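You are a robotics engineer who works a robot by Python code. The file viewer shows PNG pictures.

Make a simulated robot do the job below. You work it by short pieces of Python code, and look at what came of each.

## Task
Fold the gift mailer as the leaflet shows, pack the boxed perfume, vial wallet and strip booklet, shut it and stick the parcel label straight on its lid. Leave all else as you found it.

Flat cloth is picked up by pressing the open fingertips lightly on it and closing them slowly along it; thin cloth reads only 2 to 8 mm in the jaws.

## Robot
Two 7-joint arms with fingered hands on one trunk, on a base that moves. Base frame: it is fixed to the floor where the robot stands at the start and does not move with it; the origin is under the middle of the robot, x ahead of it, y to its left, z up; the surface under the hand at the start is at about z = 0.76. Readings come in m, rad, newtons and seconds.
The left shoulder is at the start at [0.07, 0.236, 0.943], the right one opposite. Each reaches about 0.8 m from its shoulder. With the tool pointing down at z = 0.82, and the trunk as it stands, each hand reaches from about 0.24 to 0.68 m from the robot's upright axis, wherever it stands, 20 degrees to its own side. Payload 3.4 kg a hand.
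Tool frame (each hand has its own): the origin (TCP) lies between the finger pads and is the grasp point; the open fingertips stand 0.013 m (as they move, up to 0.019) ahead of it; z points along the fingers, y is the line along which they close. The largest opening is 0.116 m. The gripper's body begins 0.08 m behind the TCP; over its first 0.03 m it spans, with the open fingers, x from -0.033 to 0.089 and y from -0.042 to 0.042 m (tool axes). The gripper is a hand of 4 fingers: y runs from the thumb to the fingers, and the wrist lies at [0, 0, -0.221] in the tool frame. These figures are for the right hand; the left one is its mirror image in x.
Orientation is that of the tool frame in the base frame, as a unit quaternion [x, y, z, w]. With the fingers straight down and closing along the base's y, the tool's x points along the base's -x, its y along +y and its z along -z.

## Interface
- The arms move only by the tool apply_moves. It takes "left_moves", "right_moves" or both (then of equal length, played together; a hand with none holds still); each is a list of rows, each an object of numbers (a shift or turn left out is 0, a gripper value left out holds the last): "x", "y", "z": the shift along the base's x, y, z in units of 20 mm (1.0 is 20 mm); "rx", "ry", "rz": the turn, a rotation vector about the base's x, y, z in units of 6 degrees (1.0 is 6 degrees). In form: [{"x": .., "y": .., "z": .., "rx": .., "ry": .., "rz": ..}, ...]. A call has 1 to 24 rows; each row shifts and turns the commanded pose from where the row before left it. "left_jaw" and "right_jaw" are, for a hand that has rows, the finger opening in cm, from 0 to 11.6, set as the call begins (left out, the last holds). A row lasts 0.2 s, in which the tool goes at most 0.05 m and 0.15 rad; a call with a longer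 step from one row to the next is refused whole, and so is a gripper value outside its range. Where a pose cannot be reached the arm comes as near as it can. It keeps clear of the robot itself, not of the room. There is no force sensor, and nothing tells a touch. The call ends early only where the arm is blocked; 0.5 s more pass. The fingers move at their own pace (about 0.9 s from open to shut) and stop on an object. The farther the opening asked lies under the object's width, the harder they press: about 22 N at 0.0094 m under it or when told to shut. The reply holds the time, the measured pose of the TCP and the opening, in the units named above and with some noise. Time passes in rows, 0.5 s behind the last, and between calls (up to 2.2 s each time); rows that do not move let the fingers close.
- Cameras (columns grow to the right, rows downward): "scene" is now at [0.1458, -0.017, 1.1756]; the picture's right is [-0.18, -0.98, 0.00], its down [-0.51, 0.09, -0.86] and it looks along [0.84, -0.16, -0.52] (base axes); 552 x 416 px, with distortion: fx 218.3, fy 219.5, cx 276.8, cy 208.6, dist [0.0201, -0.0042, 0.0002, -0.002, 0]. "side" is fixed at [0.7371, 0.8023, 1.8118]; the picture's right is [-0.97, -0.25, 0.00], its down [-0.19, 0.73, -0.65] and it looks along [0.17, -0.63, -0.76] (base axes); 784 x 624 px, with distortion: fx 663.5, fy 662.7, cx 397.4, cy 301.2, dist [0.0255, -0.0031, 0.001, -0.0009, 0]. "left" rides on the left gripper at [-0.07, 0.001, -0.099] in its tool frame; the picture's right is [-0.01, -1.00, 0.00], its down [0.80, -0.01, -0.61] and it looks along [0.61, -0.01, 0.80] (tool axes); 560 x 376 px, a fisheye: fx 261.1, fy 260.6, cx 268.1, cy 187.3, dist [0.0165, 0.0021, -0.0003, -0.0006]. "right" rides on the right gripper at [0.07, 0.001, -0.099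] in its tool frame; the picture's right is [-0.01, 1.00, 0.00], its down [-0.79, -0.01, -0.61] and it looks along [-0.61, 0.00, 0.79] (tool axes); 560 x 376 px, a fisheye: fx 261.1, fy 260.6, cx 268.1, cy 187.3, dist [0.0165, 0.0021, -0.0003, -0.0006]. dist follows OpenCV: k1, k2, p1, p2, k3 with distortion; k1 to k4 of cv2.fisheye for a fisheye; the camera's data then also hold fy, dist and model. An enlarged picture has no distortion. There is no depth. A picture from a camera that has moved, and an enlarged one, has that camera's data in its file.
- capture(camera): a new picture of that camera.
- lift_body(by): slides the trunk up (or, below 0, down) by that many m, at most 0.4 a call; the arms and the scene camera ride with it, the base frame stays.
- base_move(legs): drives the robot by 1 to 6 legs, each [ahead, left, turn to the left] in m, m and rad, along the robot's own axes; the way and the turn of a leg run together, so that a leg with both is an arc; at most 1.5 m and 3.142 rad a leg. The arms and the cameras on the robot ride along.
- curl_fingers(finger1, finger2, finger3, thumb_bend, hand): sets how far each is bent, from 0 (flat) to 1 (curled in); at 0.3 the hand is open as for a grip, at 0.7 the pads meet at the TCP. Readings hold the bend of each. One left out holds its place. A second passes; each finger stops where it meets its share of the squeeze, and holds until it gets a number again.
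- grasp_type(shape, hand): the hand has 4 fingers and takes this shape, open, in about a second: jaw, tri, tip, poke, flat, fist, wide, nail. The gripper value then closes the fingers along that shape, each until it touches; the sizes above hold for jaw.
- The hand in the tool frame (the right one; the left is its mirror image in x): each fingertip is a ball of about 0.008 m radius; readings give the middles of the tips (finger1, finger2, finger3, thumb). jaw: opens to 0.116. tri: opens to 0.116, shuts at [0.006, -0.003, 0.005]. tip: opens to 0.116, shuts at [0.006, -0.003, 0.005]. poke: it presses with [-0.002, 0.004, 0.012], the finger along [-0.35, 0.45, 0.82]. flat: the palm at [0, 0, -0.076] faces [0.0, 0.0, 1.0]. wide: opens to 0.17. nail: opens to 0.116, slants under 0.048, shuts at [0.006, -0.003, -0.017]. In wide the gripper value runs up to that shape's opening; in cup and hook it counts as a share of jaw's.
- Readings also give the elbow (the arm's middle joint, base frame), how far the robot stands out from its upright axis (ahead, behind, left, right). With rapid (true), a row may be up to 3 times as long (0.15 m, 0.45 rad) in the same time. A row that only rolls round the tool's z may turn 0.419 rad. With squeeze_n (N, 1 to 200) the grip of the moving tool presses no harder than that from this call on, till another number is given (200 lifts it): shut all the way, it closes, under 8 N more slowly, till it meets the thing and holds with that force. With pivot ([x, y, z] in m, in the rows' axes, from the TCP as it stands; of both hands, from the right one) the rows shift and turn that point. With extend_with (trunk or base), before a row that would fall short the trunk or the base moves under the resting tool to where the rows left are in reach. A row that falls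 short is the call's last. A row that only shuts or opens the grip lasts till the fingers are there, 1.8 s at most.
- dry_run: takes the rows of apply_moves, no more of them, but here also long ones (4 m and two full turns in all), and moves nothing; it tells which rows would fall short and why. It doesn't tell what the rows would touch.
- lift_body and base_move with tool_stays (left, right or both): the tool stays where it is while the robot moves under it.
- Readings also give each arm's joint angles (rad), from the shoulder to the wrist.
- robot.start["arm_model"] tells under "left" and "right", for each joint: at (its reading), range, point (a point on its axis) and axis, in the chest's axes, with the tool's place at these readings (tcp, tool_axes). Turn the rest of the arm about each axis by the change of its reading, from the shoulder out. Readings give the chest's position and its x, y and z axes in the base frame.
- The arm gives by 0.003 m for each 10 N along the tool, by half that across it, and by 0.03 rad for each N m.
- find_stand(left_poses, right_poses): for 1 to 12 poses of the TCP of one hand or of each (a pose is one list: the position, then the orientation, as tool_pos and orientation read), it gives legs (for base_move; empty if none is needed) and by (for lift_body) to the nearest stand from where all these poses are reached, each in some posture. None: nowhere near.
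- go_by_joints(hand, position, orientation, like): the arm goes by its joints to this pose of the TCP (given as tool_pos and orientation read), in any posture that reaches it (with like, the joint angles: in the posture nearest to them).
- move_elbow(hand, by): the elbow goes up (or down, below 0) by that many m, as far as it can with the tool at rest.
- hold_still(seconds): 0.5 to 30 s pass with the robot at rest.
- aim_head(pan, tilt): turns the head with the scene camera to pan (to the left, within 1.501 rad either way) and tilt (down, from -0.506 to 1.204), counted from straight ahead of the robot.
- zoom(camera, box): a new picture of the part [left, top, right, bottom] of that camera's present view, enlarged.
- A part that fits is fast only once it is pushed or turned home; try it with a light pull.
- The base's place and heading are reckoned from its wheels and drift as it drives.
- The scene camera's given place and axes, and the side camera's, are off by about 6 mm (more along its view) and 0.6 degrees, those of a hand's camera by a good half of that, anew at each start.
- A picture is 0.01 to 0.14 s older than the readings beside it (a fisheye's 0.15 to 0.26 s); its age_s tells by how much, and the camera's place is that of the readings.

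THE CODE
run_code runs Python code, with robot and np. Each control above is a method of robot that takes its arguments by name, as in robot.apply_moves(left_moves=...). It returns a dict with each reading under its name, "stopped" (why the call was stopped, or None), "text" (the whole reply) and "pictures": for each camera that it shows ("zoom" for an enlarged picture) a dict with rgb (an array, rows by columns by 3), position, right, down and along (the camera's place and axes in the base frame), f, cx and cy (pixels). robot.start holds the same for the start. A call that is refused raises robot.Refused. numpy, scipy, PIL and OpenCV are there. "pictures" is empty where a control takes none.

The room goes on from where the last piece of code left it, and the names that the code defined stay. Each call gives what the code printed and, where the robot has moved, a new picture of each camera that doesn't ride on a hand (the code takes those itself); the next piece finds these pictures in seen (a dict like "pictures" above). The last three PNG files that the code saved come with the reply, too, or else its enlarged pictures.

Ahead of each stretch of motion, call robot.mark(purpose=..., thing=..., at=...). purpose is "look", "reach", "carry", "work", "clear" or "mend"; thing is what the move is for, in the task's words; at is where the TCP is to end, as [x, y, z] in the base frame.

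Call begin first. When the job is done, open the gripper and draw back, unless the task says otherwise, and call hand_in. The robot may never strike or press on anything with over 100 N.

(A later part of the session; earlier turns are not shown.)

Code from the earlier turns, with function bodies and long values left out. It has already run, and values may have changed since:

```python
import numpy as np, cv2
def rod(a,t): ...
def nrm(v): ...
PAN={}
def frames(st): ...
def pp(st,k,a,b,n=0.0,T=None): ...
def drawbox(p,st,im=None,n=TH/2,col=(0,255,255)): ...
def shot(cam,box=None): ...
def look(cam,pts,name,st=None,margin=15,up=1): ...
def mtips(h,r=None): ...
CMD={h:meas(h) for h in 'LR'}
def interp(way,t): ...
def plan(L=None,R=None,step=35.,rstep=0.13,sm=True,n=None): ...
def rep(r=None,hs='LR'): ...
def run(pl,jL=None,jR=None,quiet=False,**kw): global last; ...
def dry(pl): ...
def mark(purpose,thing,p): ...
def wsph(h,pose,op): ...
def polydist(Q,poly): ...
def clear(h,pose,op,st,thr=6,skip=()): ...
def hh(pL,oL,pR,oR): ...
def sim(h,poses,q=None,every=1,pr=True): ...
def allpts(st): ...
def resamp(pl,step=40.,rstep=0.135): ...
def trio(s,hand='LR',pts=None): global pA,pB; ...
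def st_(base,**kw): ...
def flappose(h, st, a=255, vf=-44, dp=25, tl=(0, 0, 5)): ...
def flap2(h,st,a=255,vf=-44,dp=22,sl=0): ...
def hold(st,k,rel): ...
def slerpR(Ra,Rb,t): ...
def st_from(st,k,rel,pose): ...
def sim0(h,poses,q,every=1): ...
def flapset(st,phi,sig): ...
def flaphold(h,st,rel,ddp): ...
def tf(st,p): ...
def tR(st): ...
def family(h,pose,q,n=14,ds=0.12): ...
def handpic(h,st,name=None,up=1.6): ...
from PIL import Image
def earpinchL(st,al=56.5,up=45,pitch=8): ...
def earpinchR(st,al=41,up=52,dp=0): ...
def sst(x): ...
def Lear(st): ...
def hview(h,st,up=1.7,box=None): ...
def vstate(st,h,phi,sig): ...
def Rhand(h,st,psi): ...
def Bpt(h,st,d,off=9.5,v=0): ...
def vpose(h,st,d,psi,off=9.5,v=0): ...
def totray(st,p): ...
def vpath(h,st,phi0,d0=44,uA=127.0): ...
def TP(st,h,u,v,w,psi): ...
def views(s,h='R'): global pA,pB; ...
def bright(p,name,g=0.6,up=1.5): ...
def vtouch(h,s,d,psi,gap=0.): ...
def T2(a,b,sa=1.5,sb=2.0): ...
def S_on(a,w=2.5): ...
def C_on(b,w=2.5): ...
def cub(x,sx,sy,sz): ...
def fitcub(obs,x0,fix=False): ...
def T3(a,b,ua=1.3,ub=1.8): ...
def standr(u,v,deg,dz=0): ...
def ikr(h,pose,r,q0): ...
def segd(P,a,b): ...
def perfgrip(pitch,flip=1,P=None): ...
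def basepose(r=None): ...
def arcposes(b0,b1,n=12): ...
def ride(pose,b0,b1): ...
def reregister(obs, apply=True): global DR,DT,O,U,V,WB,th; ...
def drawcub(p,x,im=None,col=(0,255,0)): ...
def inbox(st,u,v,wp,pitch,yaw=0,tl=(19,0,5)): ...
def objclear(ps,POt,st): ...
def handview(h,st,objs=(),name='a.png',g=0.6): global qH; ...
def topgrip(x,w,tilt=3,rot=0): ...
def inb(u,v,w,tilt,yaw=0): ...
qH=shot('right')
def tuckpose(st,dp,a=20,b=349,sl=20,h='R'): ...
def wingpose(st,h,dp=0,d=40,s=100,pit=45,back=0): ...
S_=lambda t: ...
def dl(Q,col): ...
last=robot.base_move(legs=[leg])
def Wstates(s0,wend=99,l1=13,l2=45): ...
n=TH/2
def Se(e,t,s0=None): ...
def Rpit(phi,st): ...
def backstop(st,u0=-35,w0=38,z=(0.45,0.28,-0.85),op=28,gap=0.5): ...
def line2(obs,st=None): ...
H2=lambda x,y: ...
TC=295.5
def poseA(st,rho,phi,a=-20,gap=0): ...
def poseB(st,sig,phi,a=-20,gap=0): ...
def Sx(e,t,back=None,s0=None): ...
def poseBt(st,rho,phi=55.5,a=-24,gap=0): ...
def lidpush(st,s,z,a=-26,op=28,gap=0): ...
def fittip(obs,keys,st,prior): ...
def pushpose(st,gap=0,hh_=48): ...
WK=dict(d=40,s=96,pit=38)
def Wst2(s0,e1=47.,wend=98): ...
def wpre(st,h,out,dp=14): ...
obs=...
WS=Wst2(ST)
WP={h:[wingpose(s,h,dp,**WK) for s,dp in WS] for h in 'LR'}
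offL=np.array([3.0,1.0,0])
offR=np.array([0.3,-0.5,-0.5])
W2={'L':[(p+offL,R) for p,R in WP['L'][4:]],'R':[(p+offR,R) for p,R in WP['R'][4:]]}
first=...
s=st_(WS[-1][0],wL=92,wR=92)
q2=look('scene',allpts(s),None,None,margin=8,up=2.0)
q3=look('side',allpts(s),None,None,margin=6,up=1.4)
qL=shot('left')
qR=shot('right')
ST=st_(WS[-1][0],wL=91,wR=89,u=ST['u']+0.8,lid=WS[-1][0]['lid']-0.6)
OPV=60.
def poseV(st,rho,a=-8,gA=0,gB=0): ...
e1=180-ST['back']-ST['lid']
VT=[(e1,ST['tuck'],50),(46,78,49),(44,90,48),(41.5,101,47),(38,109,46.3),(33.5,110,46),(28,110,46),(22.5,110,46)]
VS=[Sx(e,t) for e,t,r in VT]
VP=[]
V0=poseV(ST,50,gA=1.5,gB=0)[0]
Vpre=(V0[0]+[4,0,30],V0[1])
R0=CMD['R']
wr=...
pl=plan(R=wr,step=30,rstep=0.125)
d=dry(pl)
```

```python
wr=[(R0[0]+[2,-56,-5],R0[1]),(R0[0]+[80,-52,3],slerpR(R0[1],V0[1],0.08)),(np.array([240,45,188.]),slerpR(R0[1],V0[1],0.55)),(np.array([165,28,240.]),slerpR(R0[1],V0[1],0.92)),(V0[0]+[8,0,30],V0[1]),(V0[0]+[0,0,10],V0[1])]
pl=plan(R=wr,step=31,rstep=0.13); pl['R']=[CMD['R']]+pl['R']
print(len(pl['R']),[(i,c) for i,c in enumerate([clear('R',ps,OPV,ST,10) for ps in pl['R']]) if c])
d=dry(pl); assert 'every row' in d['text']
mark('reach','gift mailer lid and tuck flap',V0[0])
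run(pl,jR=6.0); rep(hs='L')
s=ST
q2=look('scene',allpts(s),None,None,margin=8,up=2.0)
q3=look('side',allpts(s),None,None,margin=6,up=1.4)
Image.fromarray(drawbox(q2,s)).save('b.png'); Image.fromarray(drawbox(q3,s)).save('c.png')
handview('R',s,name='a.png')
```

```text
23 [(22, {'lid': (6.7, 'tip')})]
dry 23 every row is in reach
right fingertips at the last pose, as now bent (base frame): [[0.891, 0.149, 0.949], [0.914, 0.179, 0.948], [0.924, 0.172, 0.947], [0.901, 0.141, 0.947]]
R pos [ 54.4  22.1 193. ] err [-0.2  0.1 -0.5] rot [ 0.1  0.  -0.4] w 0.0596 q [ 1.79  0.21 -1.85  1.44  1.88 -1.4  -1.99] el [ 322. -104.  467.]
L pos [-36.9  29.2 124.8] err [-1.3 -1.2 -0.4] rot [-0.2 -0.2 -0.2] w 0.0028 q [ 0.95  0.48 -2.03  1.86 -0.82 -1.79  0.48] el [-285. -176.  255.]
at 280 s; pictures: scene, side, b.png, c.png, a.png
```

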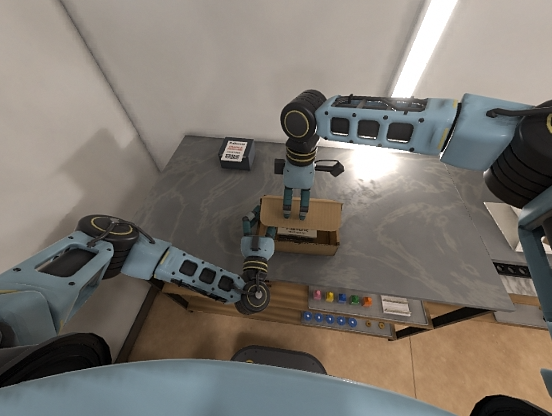

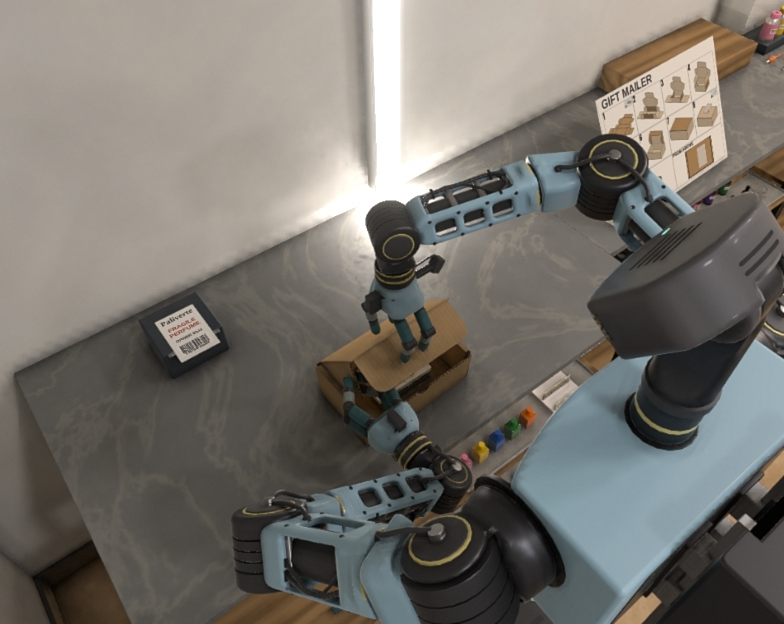

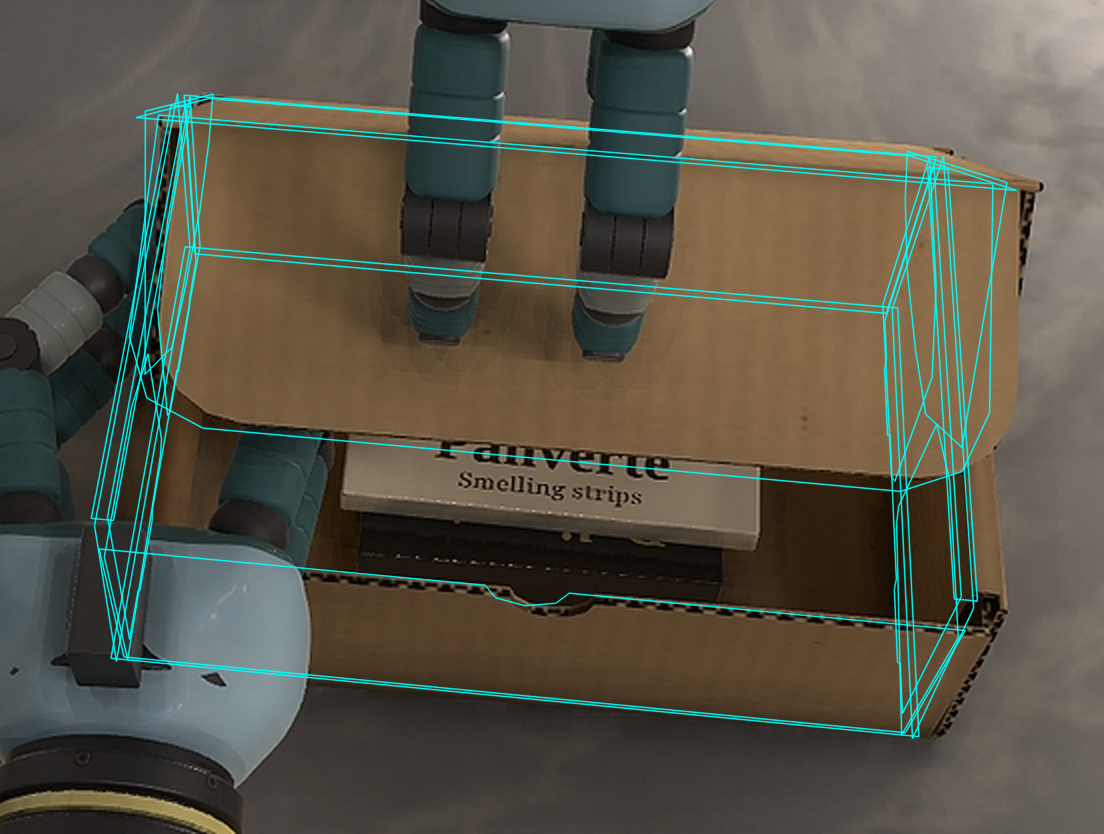

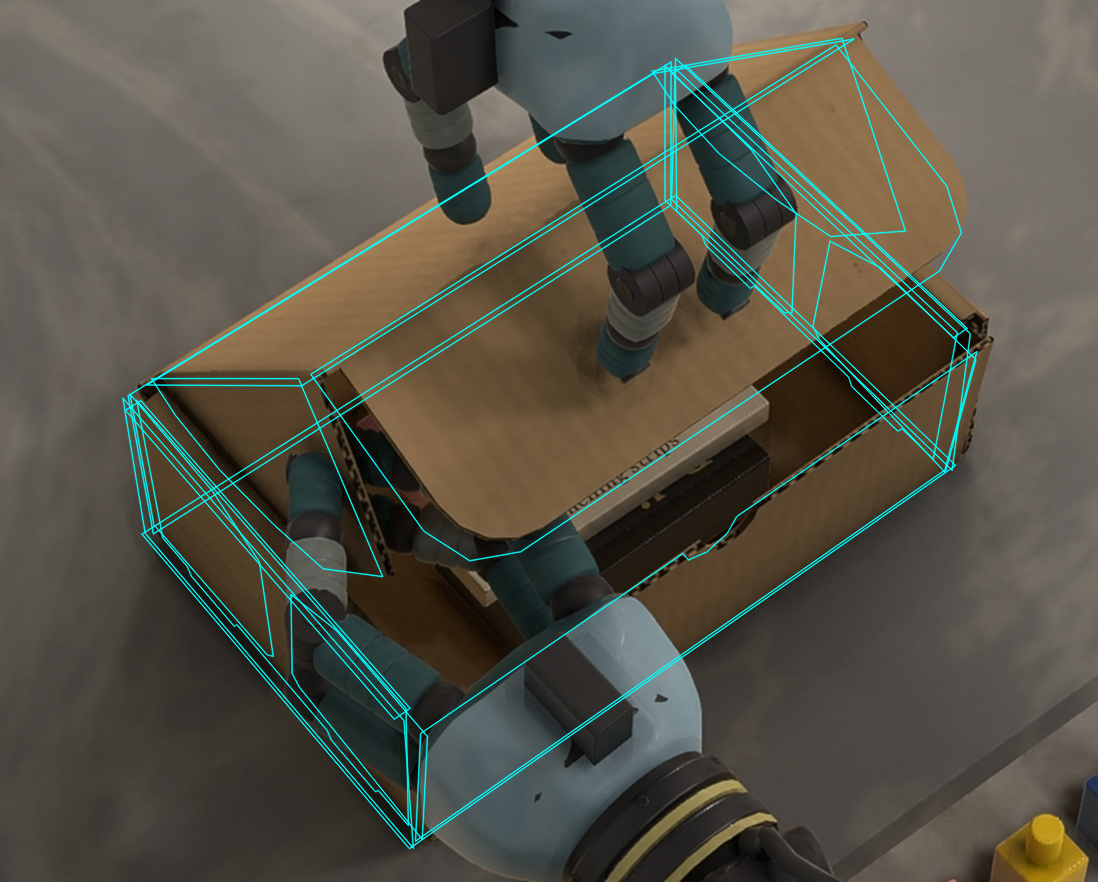

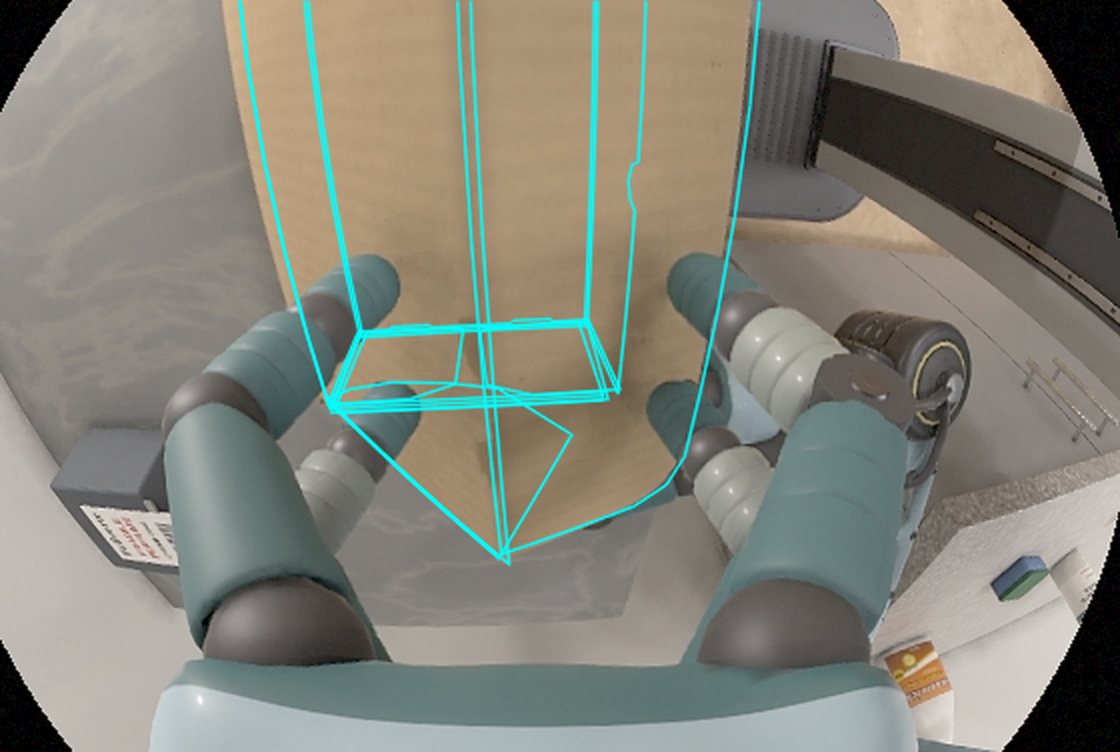

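```python
obs=[(q3,(325,373),'lid',-106,297,0),(q3,(865,25),'lid',106,297,0),(q3,(391,575),'wL',-175,269,0),
(q3,(141,386),'back',-113.5,154,0),(q3,(990,340),'front',113.5,-152.5,0),(q3,(967,453),'base',117,-75.5,-n),(q3,(724,540),'front',0,-141.5,0),
(q2,(162,120),'lid',-106,297,0),(q2,(1041,186),'lid',106,297,0),(q2,(951,151),'back',113.5,154,0),
(q2,(998,632),'front',113.5,-152.5,0),(q2,(938,736),'base',117,-75.5,-n),(q2,(547,612),'front',0,-141.5,0)]
s1=fittip(obs,['u','v','yaw','front','back','lid','wL'],ST,np.array([.01,.01,.01,.3,.1,.01,.01]))
tip=line2([(q2,(350,433)),(q2,(800,468)),(q3,(620,477)),(q3,(850,323)),(qH,H2(748,40)),(qH,H2(731,200))],s1)
hin=line2([(q2,(300,101)),(q2,(800,137)),(q3,(250,323)),(q3,(480,176)),(qH,H2(228,40)),(qH,H2(270,250))],s1)
print('tip',tip,totray(s1,pp(s1,'tuck',0,372.5,-n)).round(1)); print('hinge',hin,totray(s1,pp(s1,'lid',0,154,-n)).round(1),'crease',totray(s1,pp(s1,'lid',0,TC,-n)).round(1))
Rl,tl=frames(s1)['lid']; Rt,tt=frames(s1)['tuck']
print([((t-tt)@Rt-[0,TC,0]).round(1) for t in mtips('R')[:2]],[((t-tl)@Rl-[0,TC,0]).round(1) for t in mtips('R')[2:]])
Image.fromarray(drawbox(q2,s1,n=-n)).save('b.png'); Image.fromarray(drawbox(q3,s1,n=-n)).save('c.png'); Image.fromarray(drawbox(qH,s1,n=-n)).resize((1120,752),Image.LANCZOS).save('a.png')
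```

```text
{'u': 68.0, 'v': 54.7, 'yaw': 2.0, 'front': 84.6, 'back': 89.1, 'lid': 43.6, 'wL': 88.7} res [-1.3  0.5  0.1 -0.1  0.2  0.4 -0.1  0.1  0.4 -0.2 -0.6  0.7  0.4  0.4 -0.1  0.   0.5 -0.2  0.7 -0.1 -1.5 -0.2  0.7 -0.1  1.  -0.4]
tip (array([-89.1, 161.3]), [-0.2, -0.5, -0.1, 0.8, -0.0, -0.0]) [  0.  -92.5 162.2]
hinge (array([86.4, 70.2]), [-1.0, -1.2, 3.0, 2.3, -1.0, -2.0]) [ 0.  77.8 83.5] crease [  0.  -18.3 187.4]
[array([  4. ,  47.4, -21.2]), array([-34.2,  46.2, -20.7])] [array([-33.1, -17.1, -19. ]), array([  5.9, -16.5, -18.1])]
at 280 s; pictures: b.png, c.png, a.png
```

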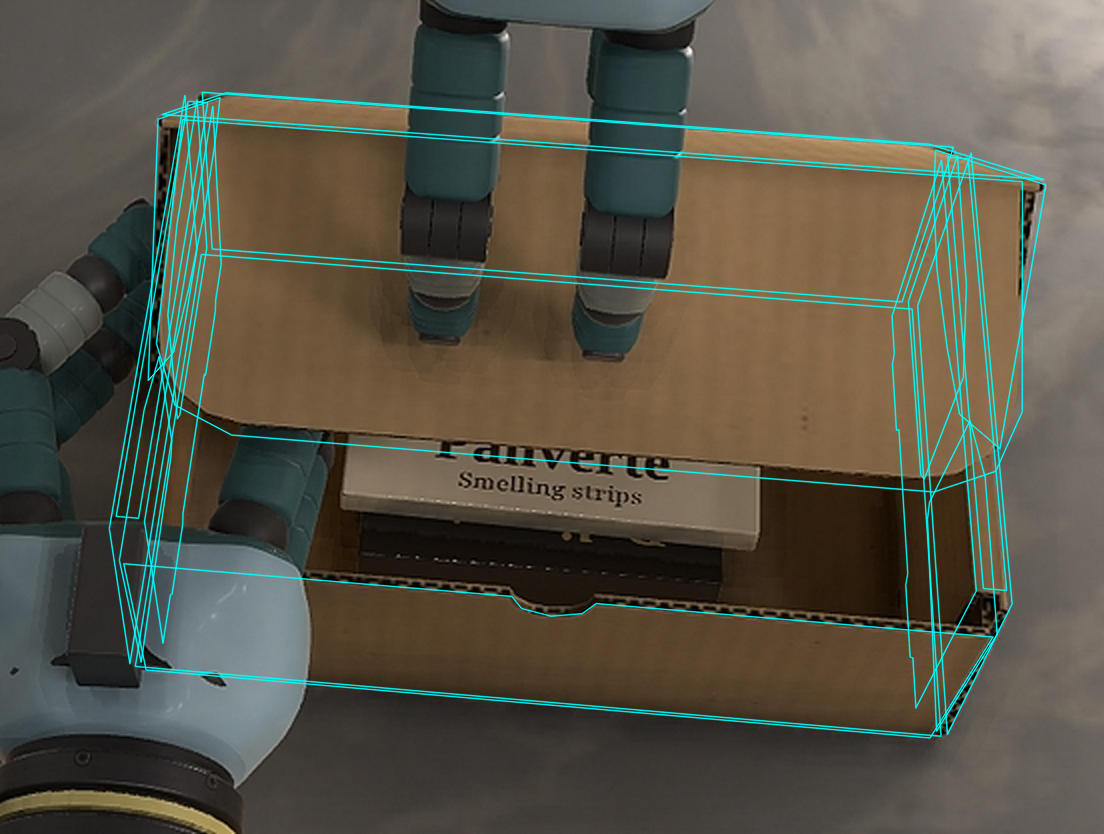

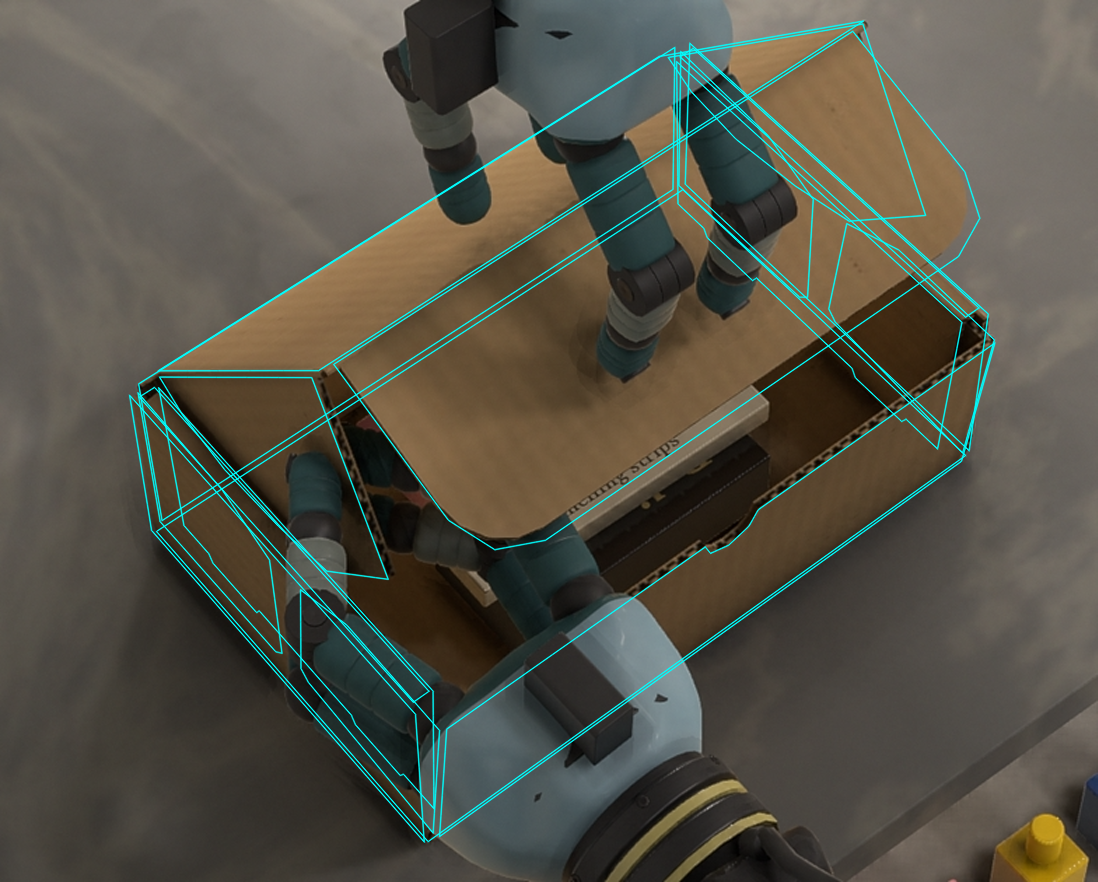

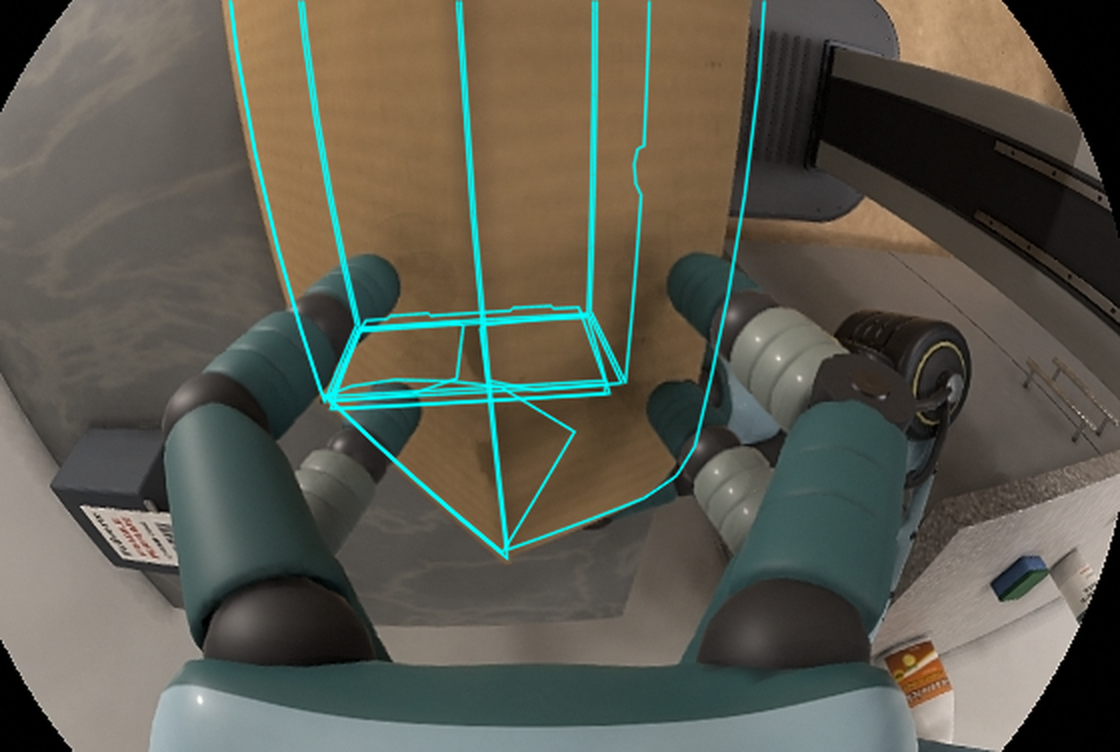

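```python
PAN['tuck']=('lid',(0,TC),(1,0),[(-101,TC),(101,TC),(101,350),(93,364.5),(79,370),(-79,370),(-93,364.5),(-101,350)])
ST=st_(s1,tuck=68.)
e1=180-ST['back']-ST['lid']; print(e1)
VT=[(e1,68,48.5),(46,78,48),(44,90,47.5),(41.5,101,47),(38,109,46.3),(33.5,110,46),(28,110,46),(22.5,110,46)]
VS=[Sx(e,t) for e,t,r in VT]; VP=[poseV(st,r,a=-19)[0] for st,(e,t,r) in zip(VS,VT)]
V0=poseV(ST,48.5,a=-19,gA=1.0,gB=0)[0]; print(CMD['R'][0].round(1),V0[0].round(1))
BS=backstop(ST,z=(0.42,0.31,-0.85),w0=49,gap=2.0,u0=-4); print(BS[0].round(0),clear('L',BS,28,ST,12),np.linalg.norm(BS[0]-221*BS[1][:,2]-[-175,-373,419]).round(0))
c,r,lab=wsph('L',BS,28); cb=np.array([totray(ST,x) for x in c]); Rb,tb=frames(ST)['back']; dd=polydist((c-tb)@Rb,PAN['back'][3])-r
for i in np.argsort(dd)[:6]: print(cb[i].round(0),lab[i],dd[i].round(1))
L0=CMD['L']
Rm=slerpR(L0[1],BS[1],0.5); zz=nrm(np.array((0.13,0.55,-0.82))); ax=np.cross(Rm[:,2],zz); Rm=rod(nrm(ax),np.arcsin(np.linalg.norm(ax)))@Rm
wl=[(L0[0]+[-2,-56,-4],L0[1]),(L0[0]+[-70,-52,2],slerpR(L0[1],Rm,0.18)),(np.array([-150,45,130.]),Rm),(np.array([-100,200,80.]),slerpR(Rm,BS[1],0.9)),(BS[0]+[-28,20,5],BS[1]),BS]
plL=plan(L=wl,step=31,rstep=0.13)
print(len(plL['L']),[(i,c) for i,c in enumerate([clear('L',ps,28,ST,10) for ps in plL['L']]) if c]); Q=sim('L',plL['L'],every=4)
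print([hh(a,28,V0,OPV)[0] for a in plL['L']],[hh(BS,28,b,OPV) for b in VP])
d=dry(plL)
```

```text
47.24346697134121
[ 54.6  22.  193.5] [ 50.1  22.9 181.3]
[ 59. 198.  49.] {'back': (2.0, 'fing'), 'lid': (4.5, 'fing')} 550.0
[ 4. 91. 76.] fing 2.0
[-30.  91.  59.] fing 2.2
[ 4. 91. 76.] fing 3.0
[-37.  92.  73.] fing 3.1
[-30.  91.  59.] fing 3.2
[-3. 92. 90.] fing 5.0
22 [(0, {'tuck': (7.7, 'fing')}), (21, {'back': (2.0, 'fing'), 'lid': (4.5, 'fing')})]
0 [ 0.87  0.51 -2.01  1.9  -0.91 -1.82  0.43] m 0.19 el [-291. -191.  245.] 
4 [ 0.88  1.04 -1.91  2.31 -0.77 -1.36  0.17] m 0.20 el [-402. -257.  306.] 
8 [ 1.13  1.24 -1.73  2.37  0.06 -0.95 -0.46] m 0.15 el [-430. -275.  362.] 
12 [ 1.35  1.04 -1.7   1.93  0.97 -0.81 -1.41] m 0.58 el [-401. -217.  377.] 
16 [ 1.29  0.6  -1.6   1.2   1.56 -0.77 -2.38] m 0.62 el [-311. -143.  348.] 
20 [ 1.22  0.18 -1.52  0.77  1.55 -0.8  -2.53] m 0.47 el [-200. -117.  324.] 
21 [ 1.22  0.16 -1.54  0.82  1.49 -0.78 -2.43] m 0.56 el [-195. -117.  321.] 
[29.3, 50.5, 70.1, 81.1, 88.7, 94.2, 99.7, 104.2, 109.1, 113.8, 119.3, 118.3, 115.6, 115.9, 119.2, 120.6, 115.8, 105.3, 91.5, 69.1, 44.5, 15.9] [(15.9, 'wrist', 'fing'), (18.8, 'wrist', 'fing'), (22.0, 'wrist', 'fing'), (24.9, 'wrist', 'fing'), (28.7, 'wrist', 'fing'), (35.8, 'wrist', 'fing'), (45.4, 'wrist', 'fing'), (55.4, 'wrist', 'fing')]
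dry 22 every row is in reach
left fingertips at the last pose, as now bent (base frame): [[1.052, 0.062, 0.792], [1.03, 0.036, 0.809], [1.041, 0.03, 0.812], [1.062, 0.057, 0.796]]
at 280 s; pictures: scene, side
```

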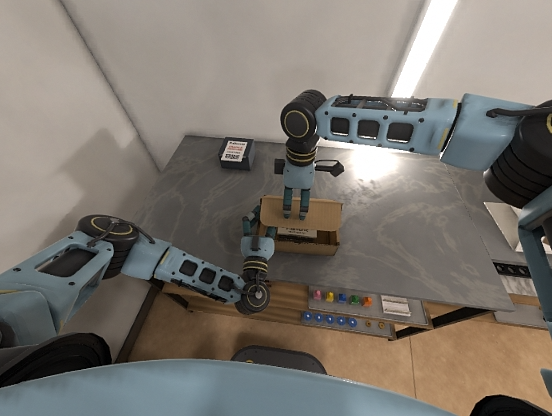

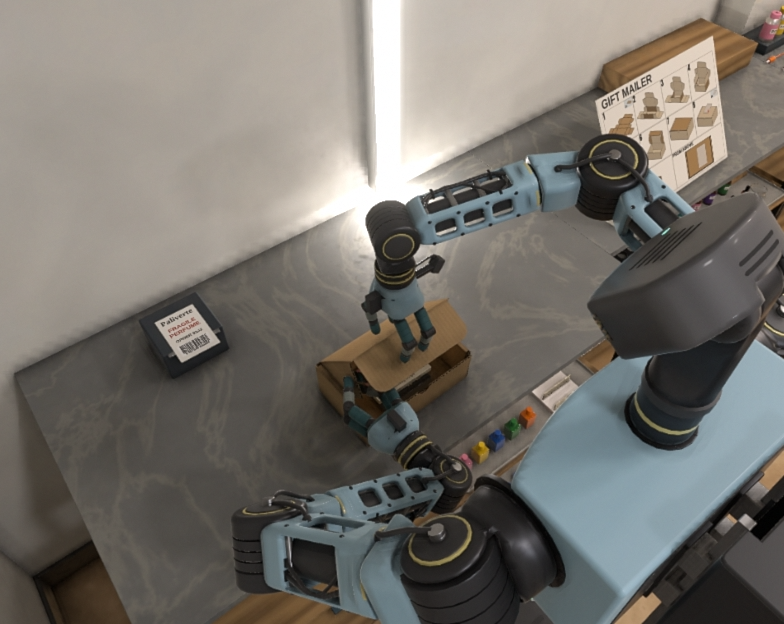

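```python
AV=-11
VP=[poseV(st,r,a=AV)[0] for st,(e,t,r) in zip(VS,VT)]
V0=poseV(ST,48.5,a=AV,gA=1.0,gB=0)[0]
BS=backstop(ST,z=(0.47,0.28,-0.84),w0=49,gap=2.0,u0=-1); print(BS[0].round(0),clear('L',BS,28,ST,12),np.linalg.norm(BS[0]-221*BS[1][:,2]-[-175,-373,419]).round(0),hh(BS,28,V0,OPV))
mark('work','gift mailer lid and tuck flap',V0[0])
run(plan(R=[V0],step=7))
mark('clear','gift mailer lid wings',CMD['L'][0])
run({'L':[CMD['L']]},jL=2.8); rep(hs='R')
s=ST
q2=look('scene',allpts(s),None,None,margin=8,up=2.0)
q3=look('side',allpts(s),None,None,margin=6,up=1.4)
Image.fromarray(drawbox(q2,s,n=-n)).save('b.png'); Image.fromarray(drawbox(q3,s,n=-n)).save('c.png')
handview('R',s,name='a.png'); print(last['right_fingertips'])
```

```text
[ 62. 198.  49.] {'back': (2.0, 'fing'), 'lid': (3.6, 'fing')} 555.0 (30.9, 'wrist', 'fing')
R pos [ 58.4  23.3 183.2] err [0.3 0.1 1.9] rot [ 0.  -0.1 -0.1] w 0.0596 q [ 1.77  0.22 -1.86  1.44  1.87 -1.39 -2.01] el [ 321. -106.  462.]
L pos [-35.7  28.5 125.1] err [-0.1 -1.9 -0.1] rot [-0.3 -0.1  0.1] w 0.0276 q [ 0.95  0.48 -2.03  1.86 -0.82 -1.79  0.48] el [-284. -176.  256.]
R pos [ 58.9  23.5 183.1] err [0.7 0.3 1.8] rot [ 0.  -0.1 -0.1] w 0.0596 q [ 1.77  0.22 -1.86  1.44  1.87 -1.39 -2.01] el [ 324. -106.  462.]
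[[0.0195, 0.0384, 0.0049], [-0.0188, 0.0378, 0.005], [-0.019, -0.0383, 0.0037], [0.02, -0.0379, 0.0039]]
at 282 s; pictures: scene, side, b.png, c.png, a.png
```

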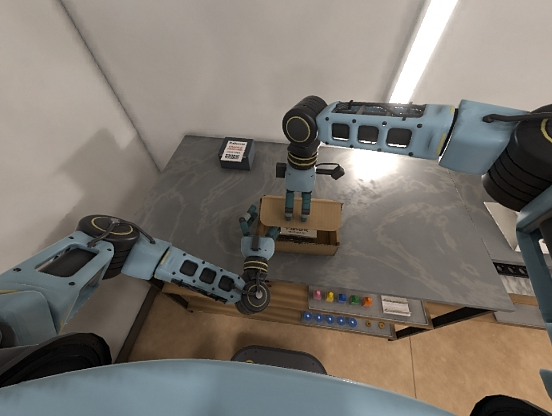

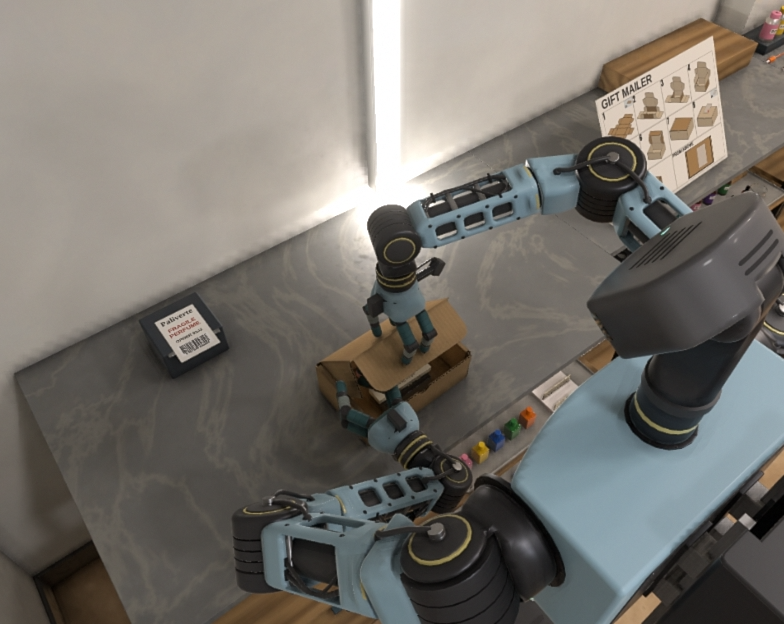

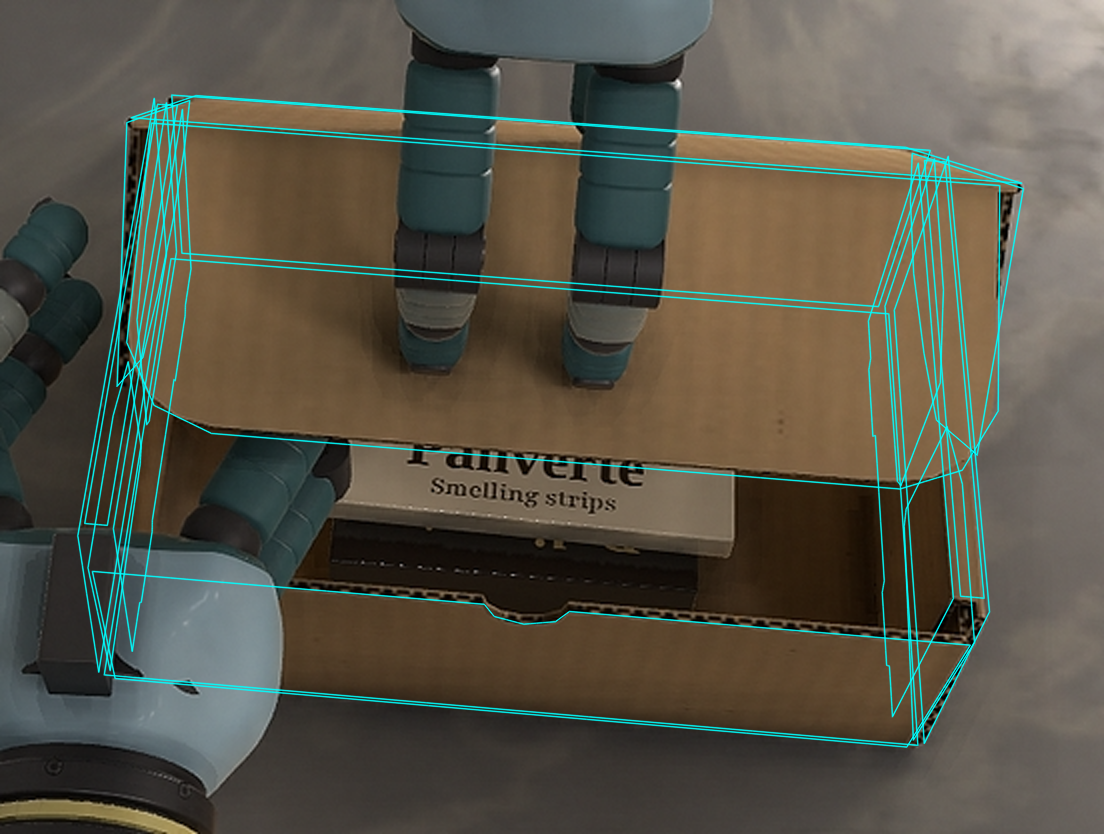

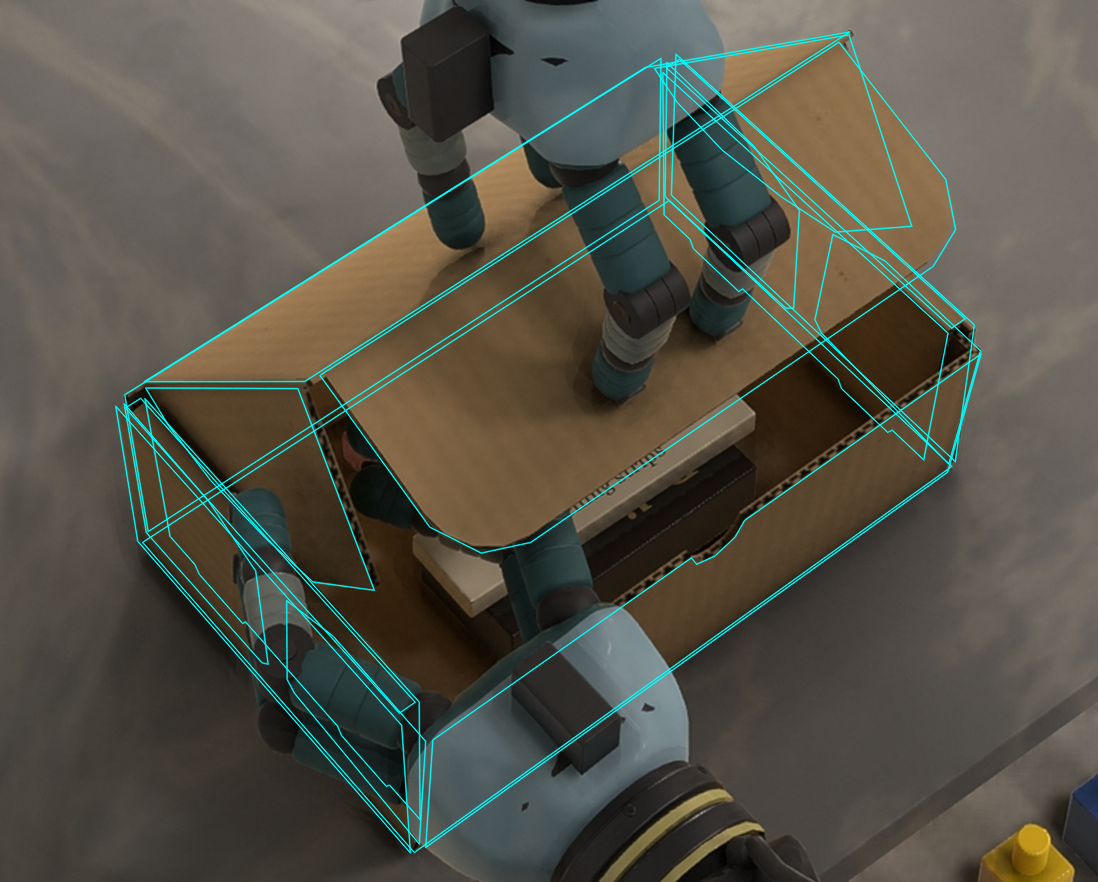

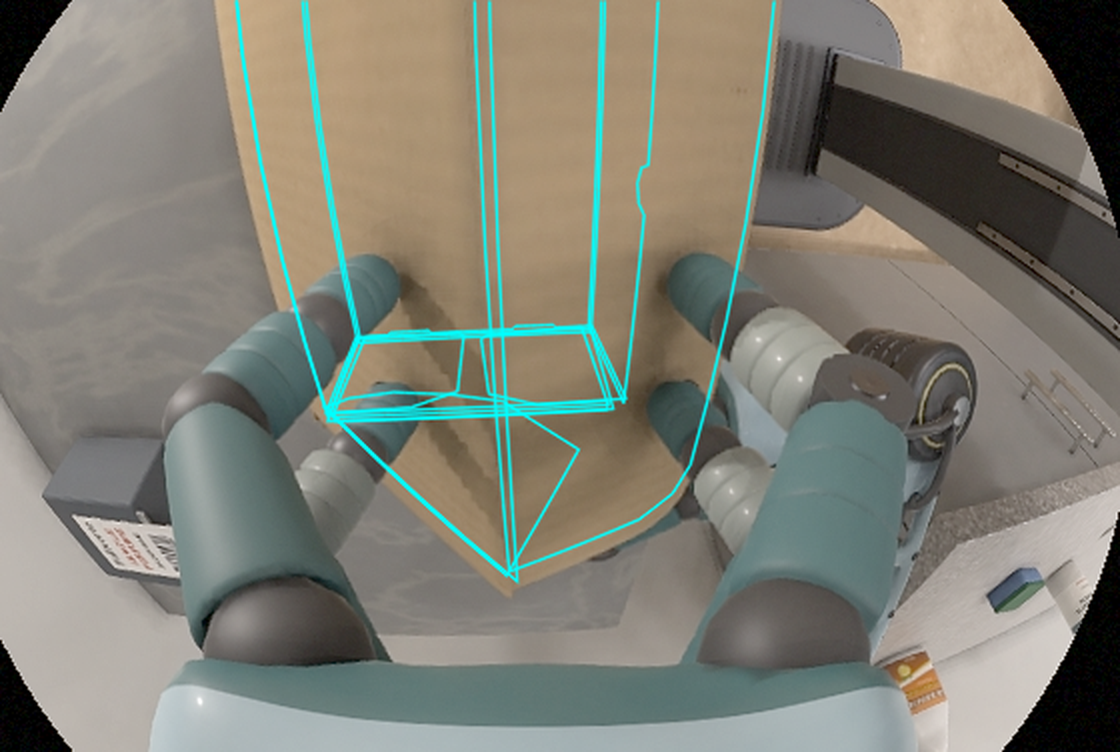

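```python
L0=CMD['L']
Rm=slerpR(L0[1],BS[1],0.5); zz=nrm(np.array((0.13,0.55,-0.82))); ax=np.cross(Rm[:,2],zz); Rm=rod(nrm(ax),np.arcsin(np.linalg.norm(ax)))@Rm
wl=[(L0[0]+[-2,-56,-4],L0[1]),(L0[0]+[-70,-52,2],slerpR(L0[1],Rm,0.18)),(np.array([-150,45,130.]),Rm),(np.array([-100,200,80.]),slerpR(Rm,BS[1],0.9)),(BS[0]+[-28,20,5],BS[1]),(BS[0]+[0,3,0],BS[1])]
plL=plan(L=wl,step=31,rstep=0.13)
print(len(plL['L']),[(i,c) for i,c in enumerate([clear('L',ps,28,ST,10) for ps in plL['L']]) if c],min(hh(a,28,CMD['R'],OPV)[0] for a in plL['L']))
d=dry(plL); assert 'every row' in d['text']
mark('reach','gift mailer back wall',BS[0])
run(plL); rep(hs='R')
s=ST
q3=look('side',allpts(s),None,None,margin=12,up=1.4)
Image.fromarray(drawbox(q3,s,n=-n)).save('c.png')
handview('R',None,name='a.png'); qR=qH; handview('L',s,name='b.png')
```

```text
22 [(0, {'tuck': (7.7, 'fing')}), (21, {'back': (5.0, 'fing'), 'lid': (6.4, 'fing')})] 32.6
dry 22 every row is in reach
left fingertips at the last pose, as now bent (base frame): [[1.036, 0.065, 0.786], [1.016, 0.039, 0.805], [1.054, 0.019, 0.815], [1.073, 0.046, 0.797]]
L pos [ 62.9 200.4  50. ] err [ 0.9 -0.3  1. ] rot [-0.3  0.1 -0.1] w 0.0278 q [ 1.32  0.14 -1.79  0.78  1.86 -0.69 -2.54] el [-192. -110.  342.]
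R pos [ 58.1  23.5 182.2] err [0.  0.3 0.9] rot [ 0.  -0.1 -0.1] w 0.0603 q [ 1.78  0.22 -1.87  1.44  1.88 -1.38 -2.01] el [ 322. -104.  466.]
at 288 s; pictures: scene, side, c.png, a.png, b.png
```

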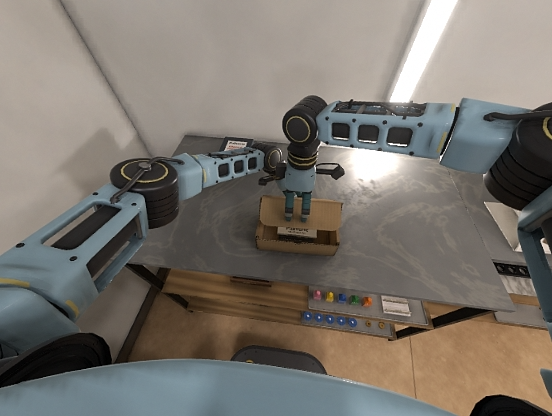

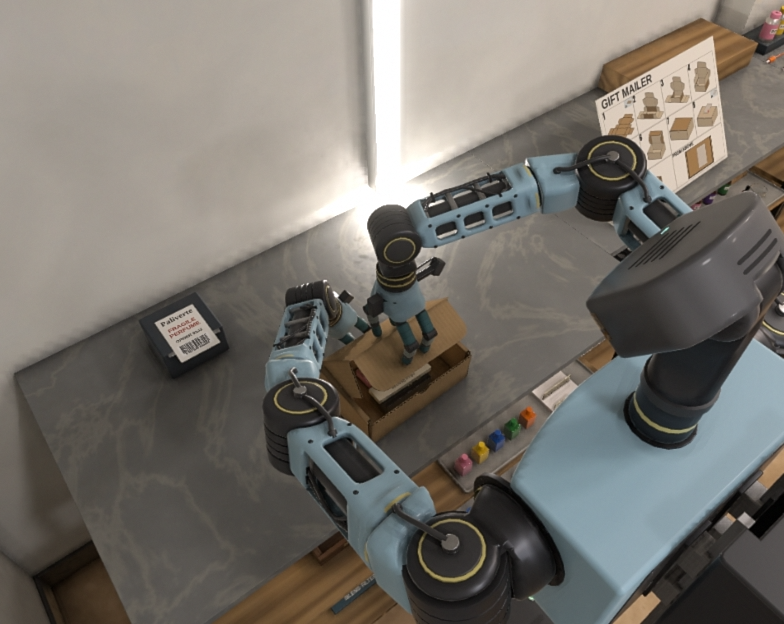

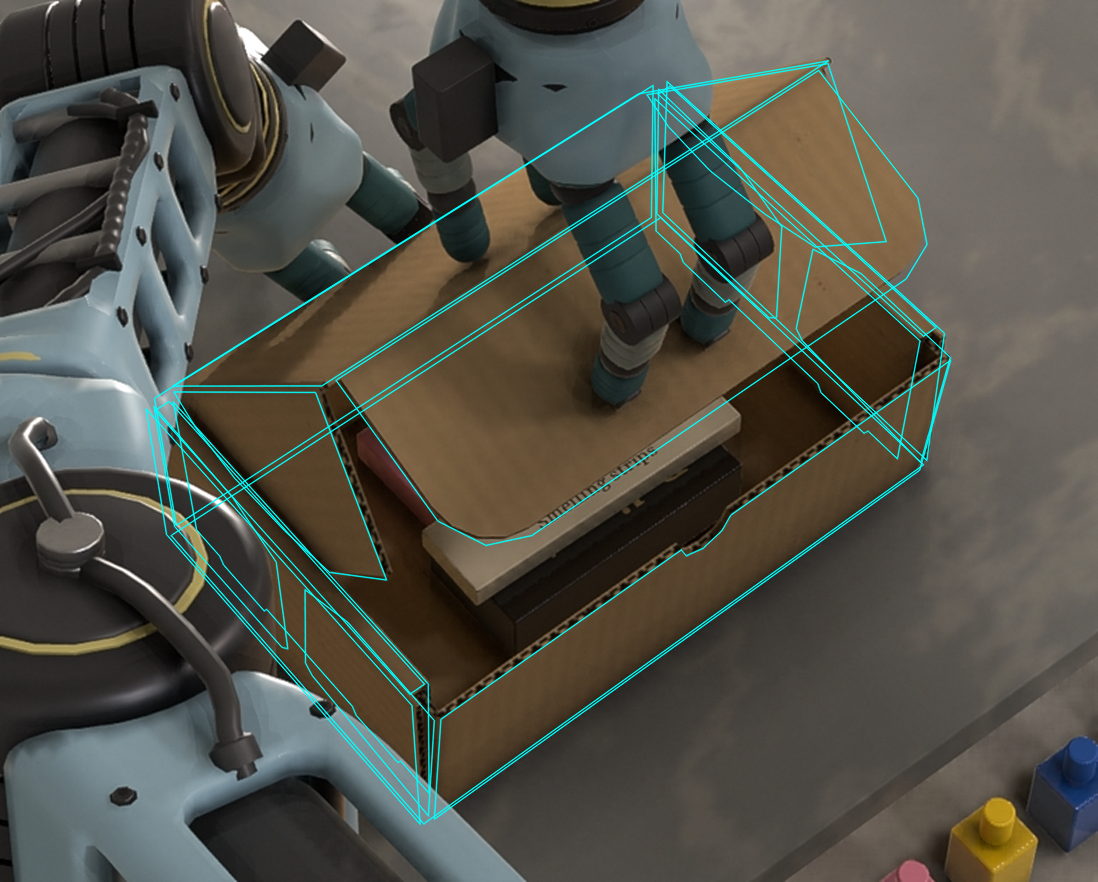

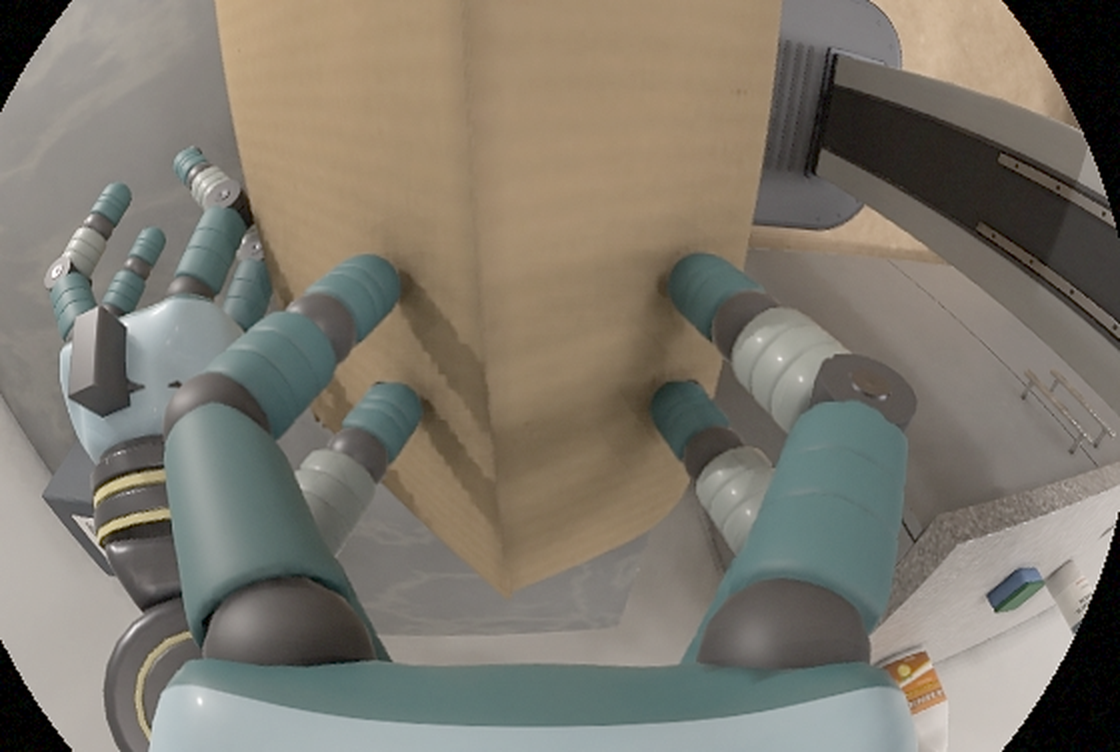

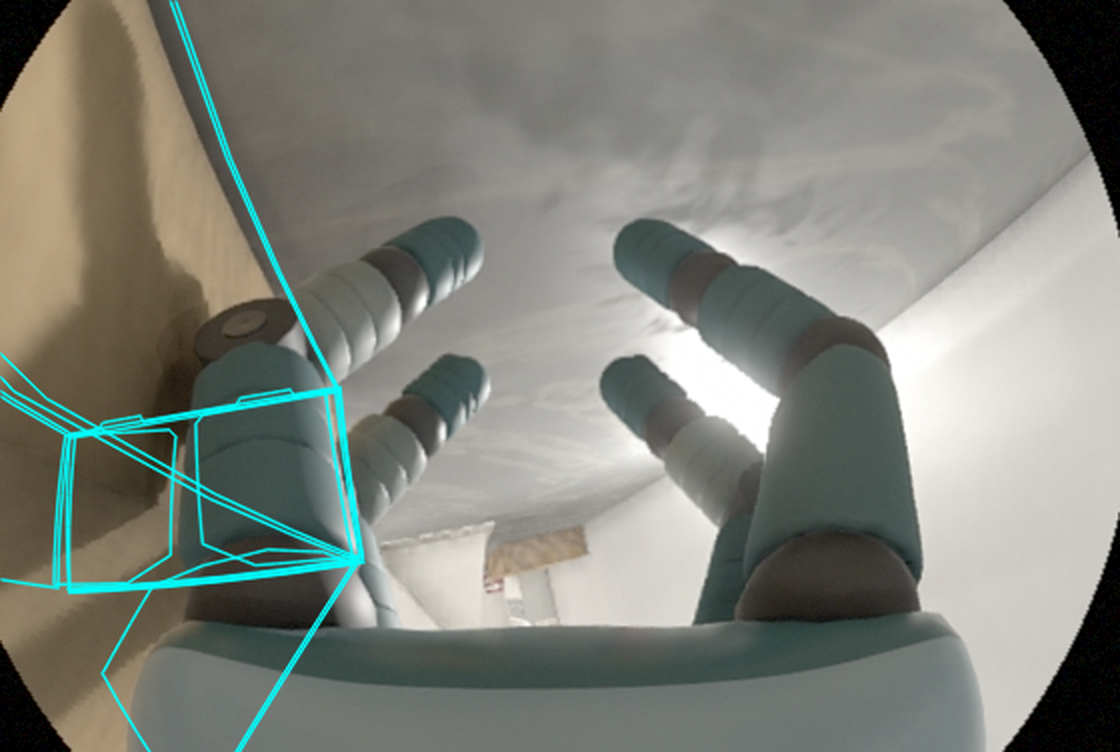

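```python
BS2=(CMD['L'][0]+[0,-2.5,0],CMD['L'][1])
pl=resamp({'R':VP[1:5],'L':[BS2]*4},step=8,rstep=0.06)
d=dry(pl); assert 'every row' in d['text']
mark('work','gift mailer tuck flap',VP[4][0])
run(pl)
s=VS[4]
q2=look('scene',allpts(s),None,None,margin=8,up=2.0)
q3=look('side',allpts(s),None,None,margin=12,up=1.4)
Image.fromarray(drawbox(q2,s,n=-n)).save('b.png'); Image.fromarray(drawbox(q3,s,n=-n)).save('c.png')
handview('R',s,name='a.png'); print(last['right_fingertips'])
```

```text
dry 6 every row is in reach
left fingertips at the last pose, as now bent (base frame): [[1.034, 0.067, 0.786], [1.014, 0.04, 0.805], [1.052, 0.02, 0.815], [1.071, 0.047, 0.797]]
right fingertips at the last pose, as now bent (base frame): [[0.873, 0.157, 0.886], [0.895, 0.188, 0.886], [0.956, 0.145, 0.902], [0.933, 0.114, 0.902]]
R pos [ 58.4  30.6 144.4] err [ 0.6 -0.1  3.1] rot [0.  0.1 0. ] w 0.0609 q [ 1.82  0.24 -2.    1.68  1.57 -1.14 -1.74] el [ 333. -107.  471.]
L pos [ 62.3 197.3  51.2] err [ 0.3 -1.   2.2] rot [-0.1  0.2  0. ] w 0.0277 q [ 1.33  0.15 -1.8   0.81  1.85 -0.69 -2.52] el [-193. -111.  340.]
[[0.0196, 0.0389, 0.0057], [-0.0188, 0.0378, 0.005], [-0.019, -0.0383, 0.0037], [0.0188, -0.0382, 0.0043]]
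at 290 s; pictures: scene, side, b.png, c.png, a.png
```

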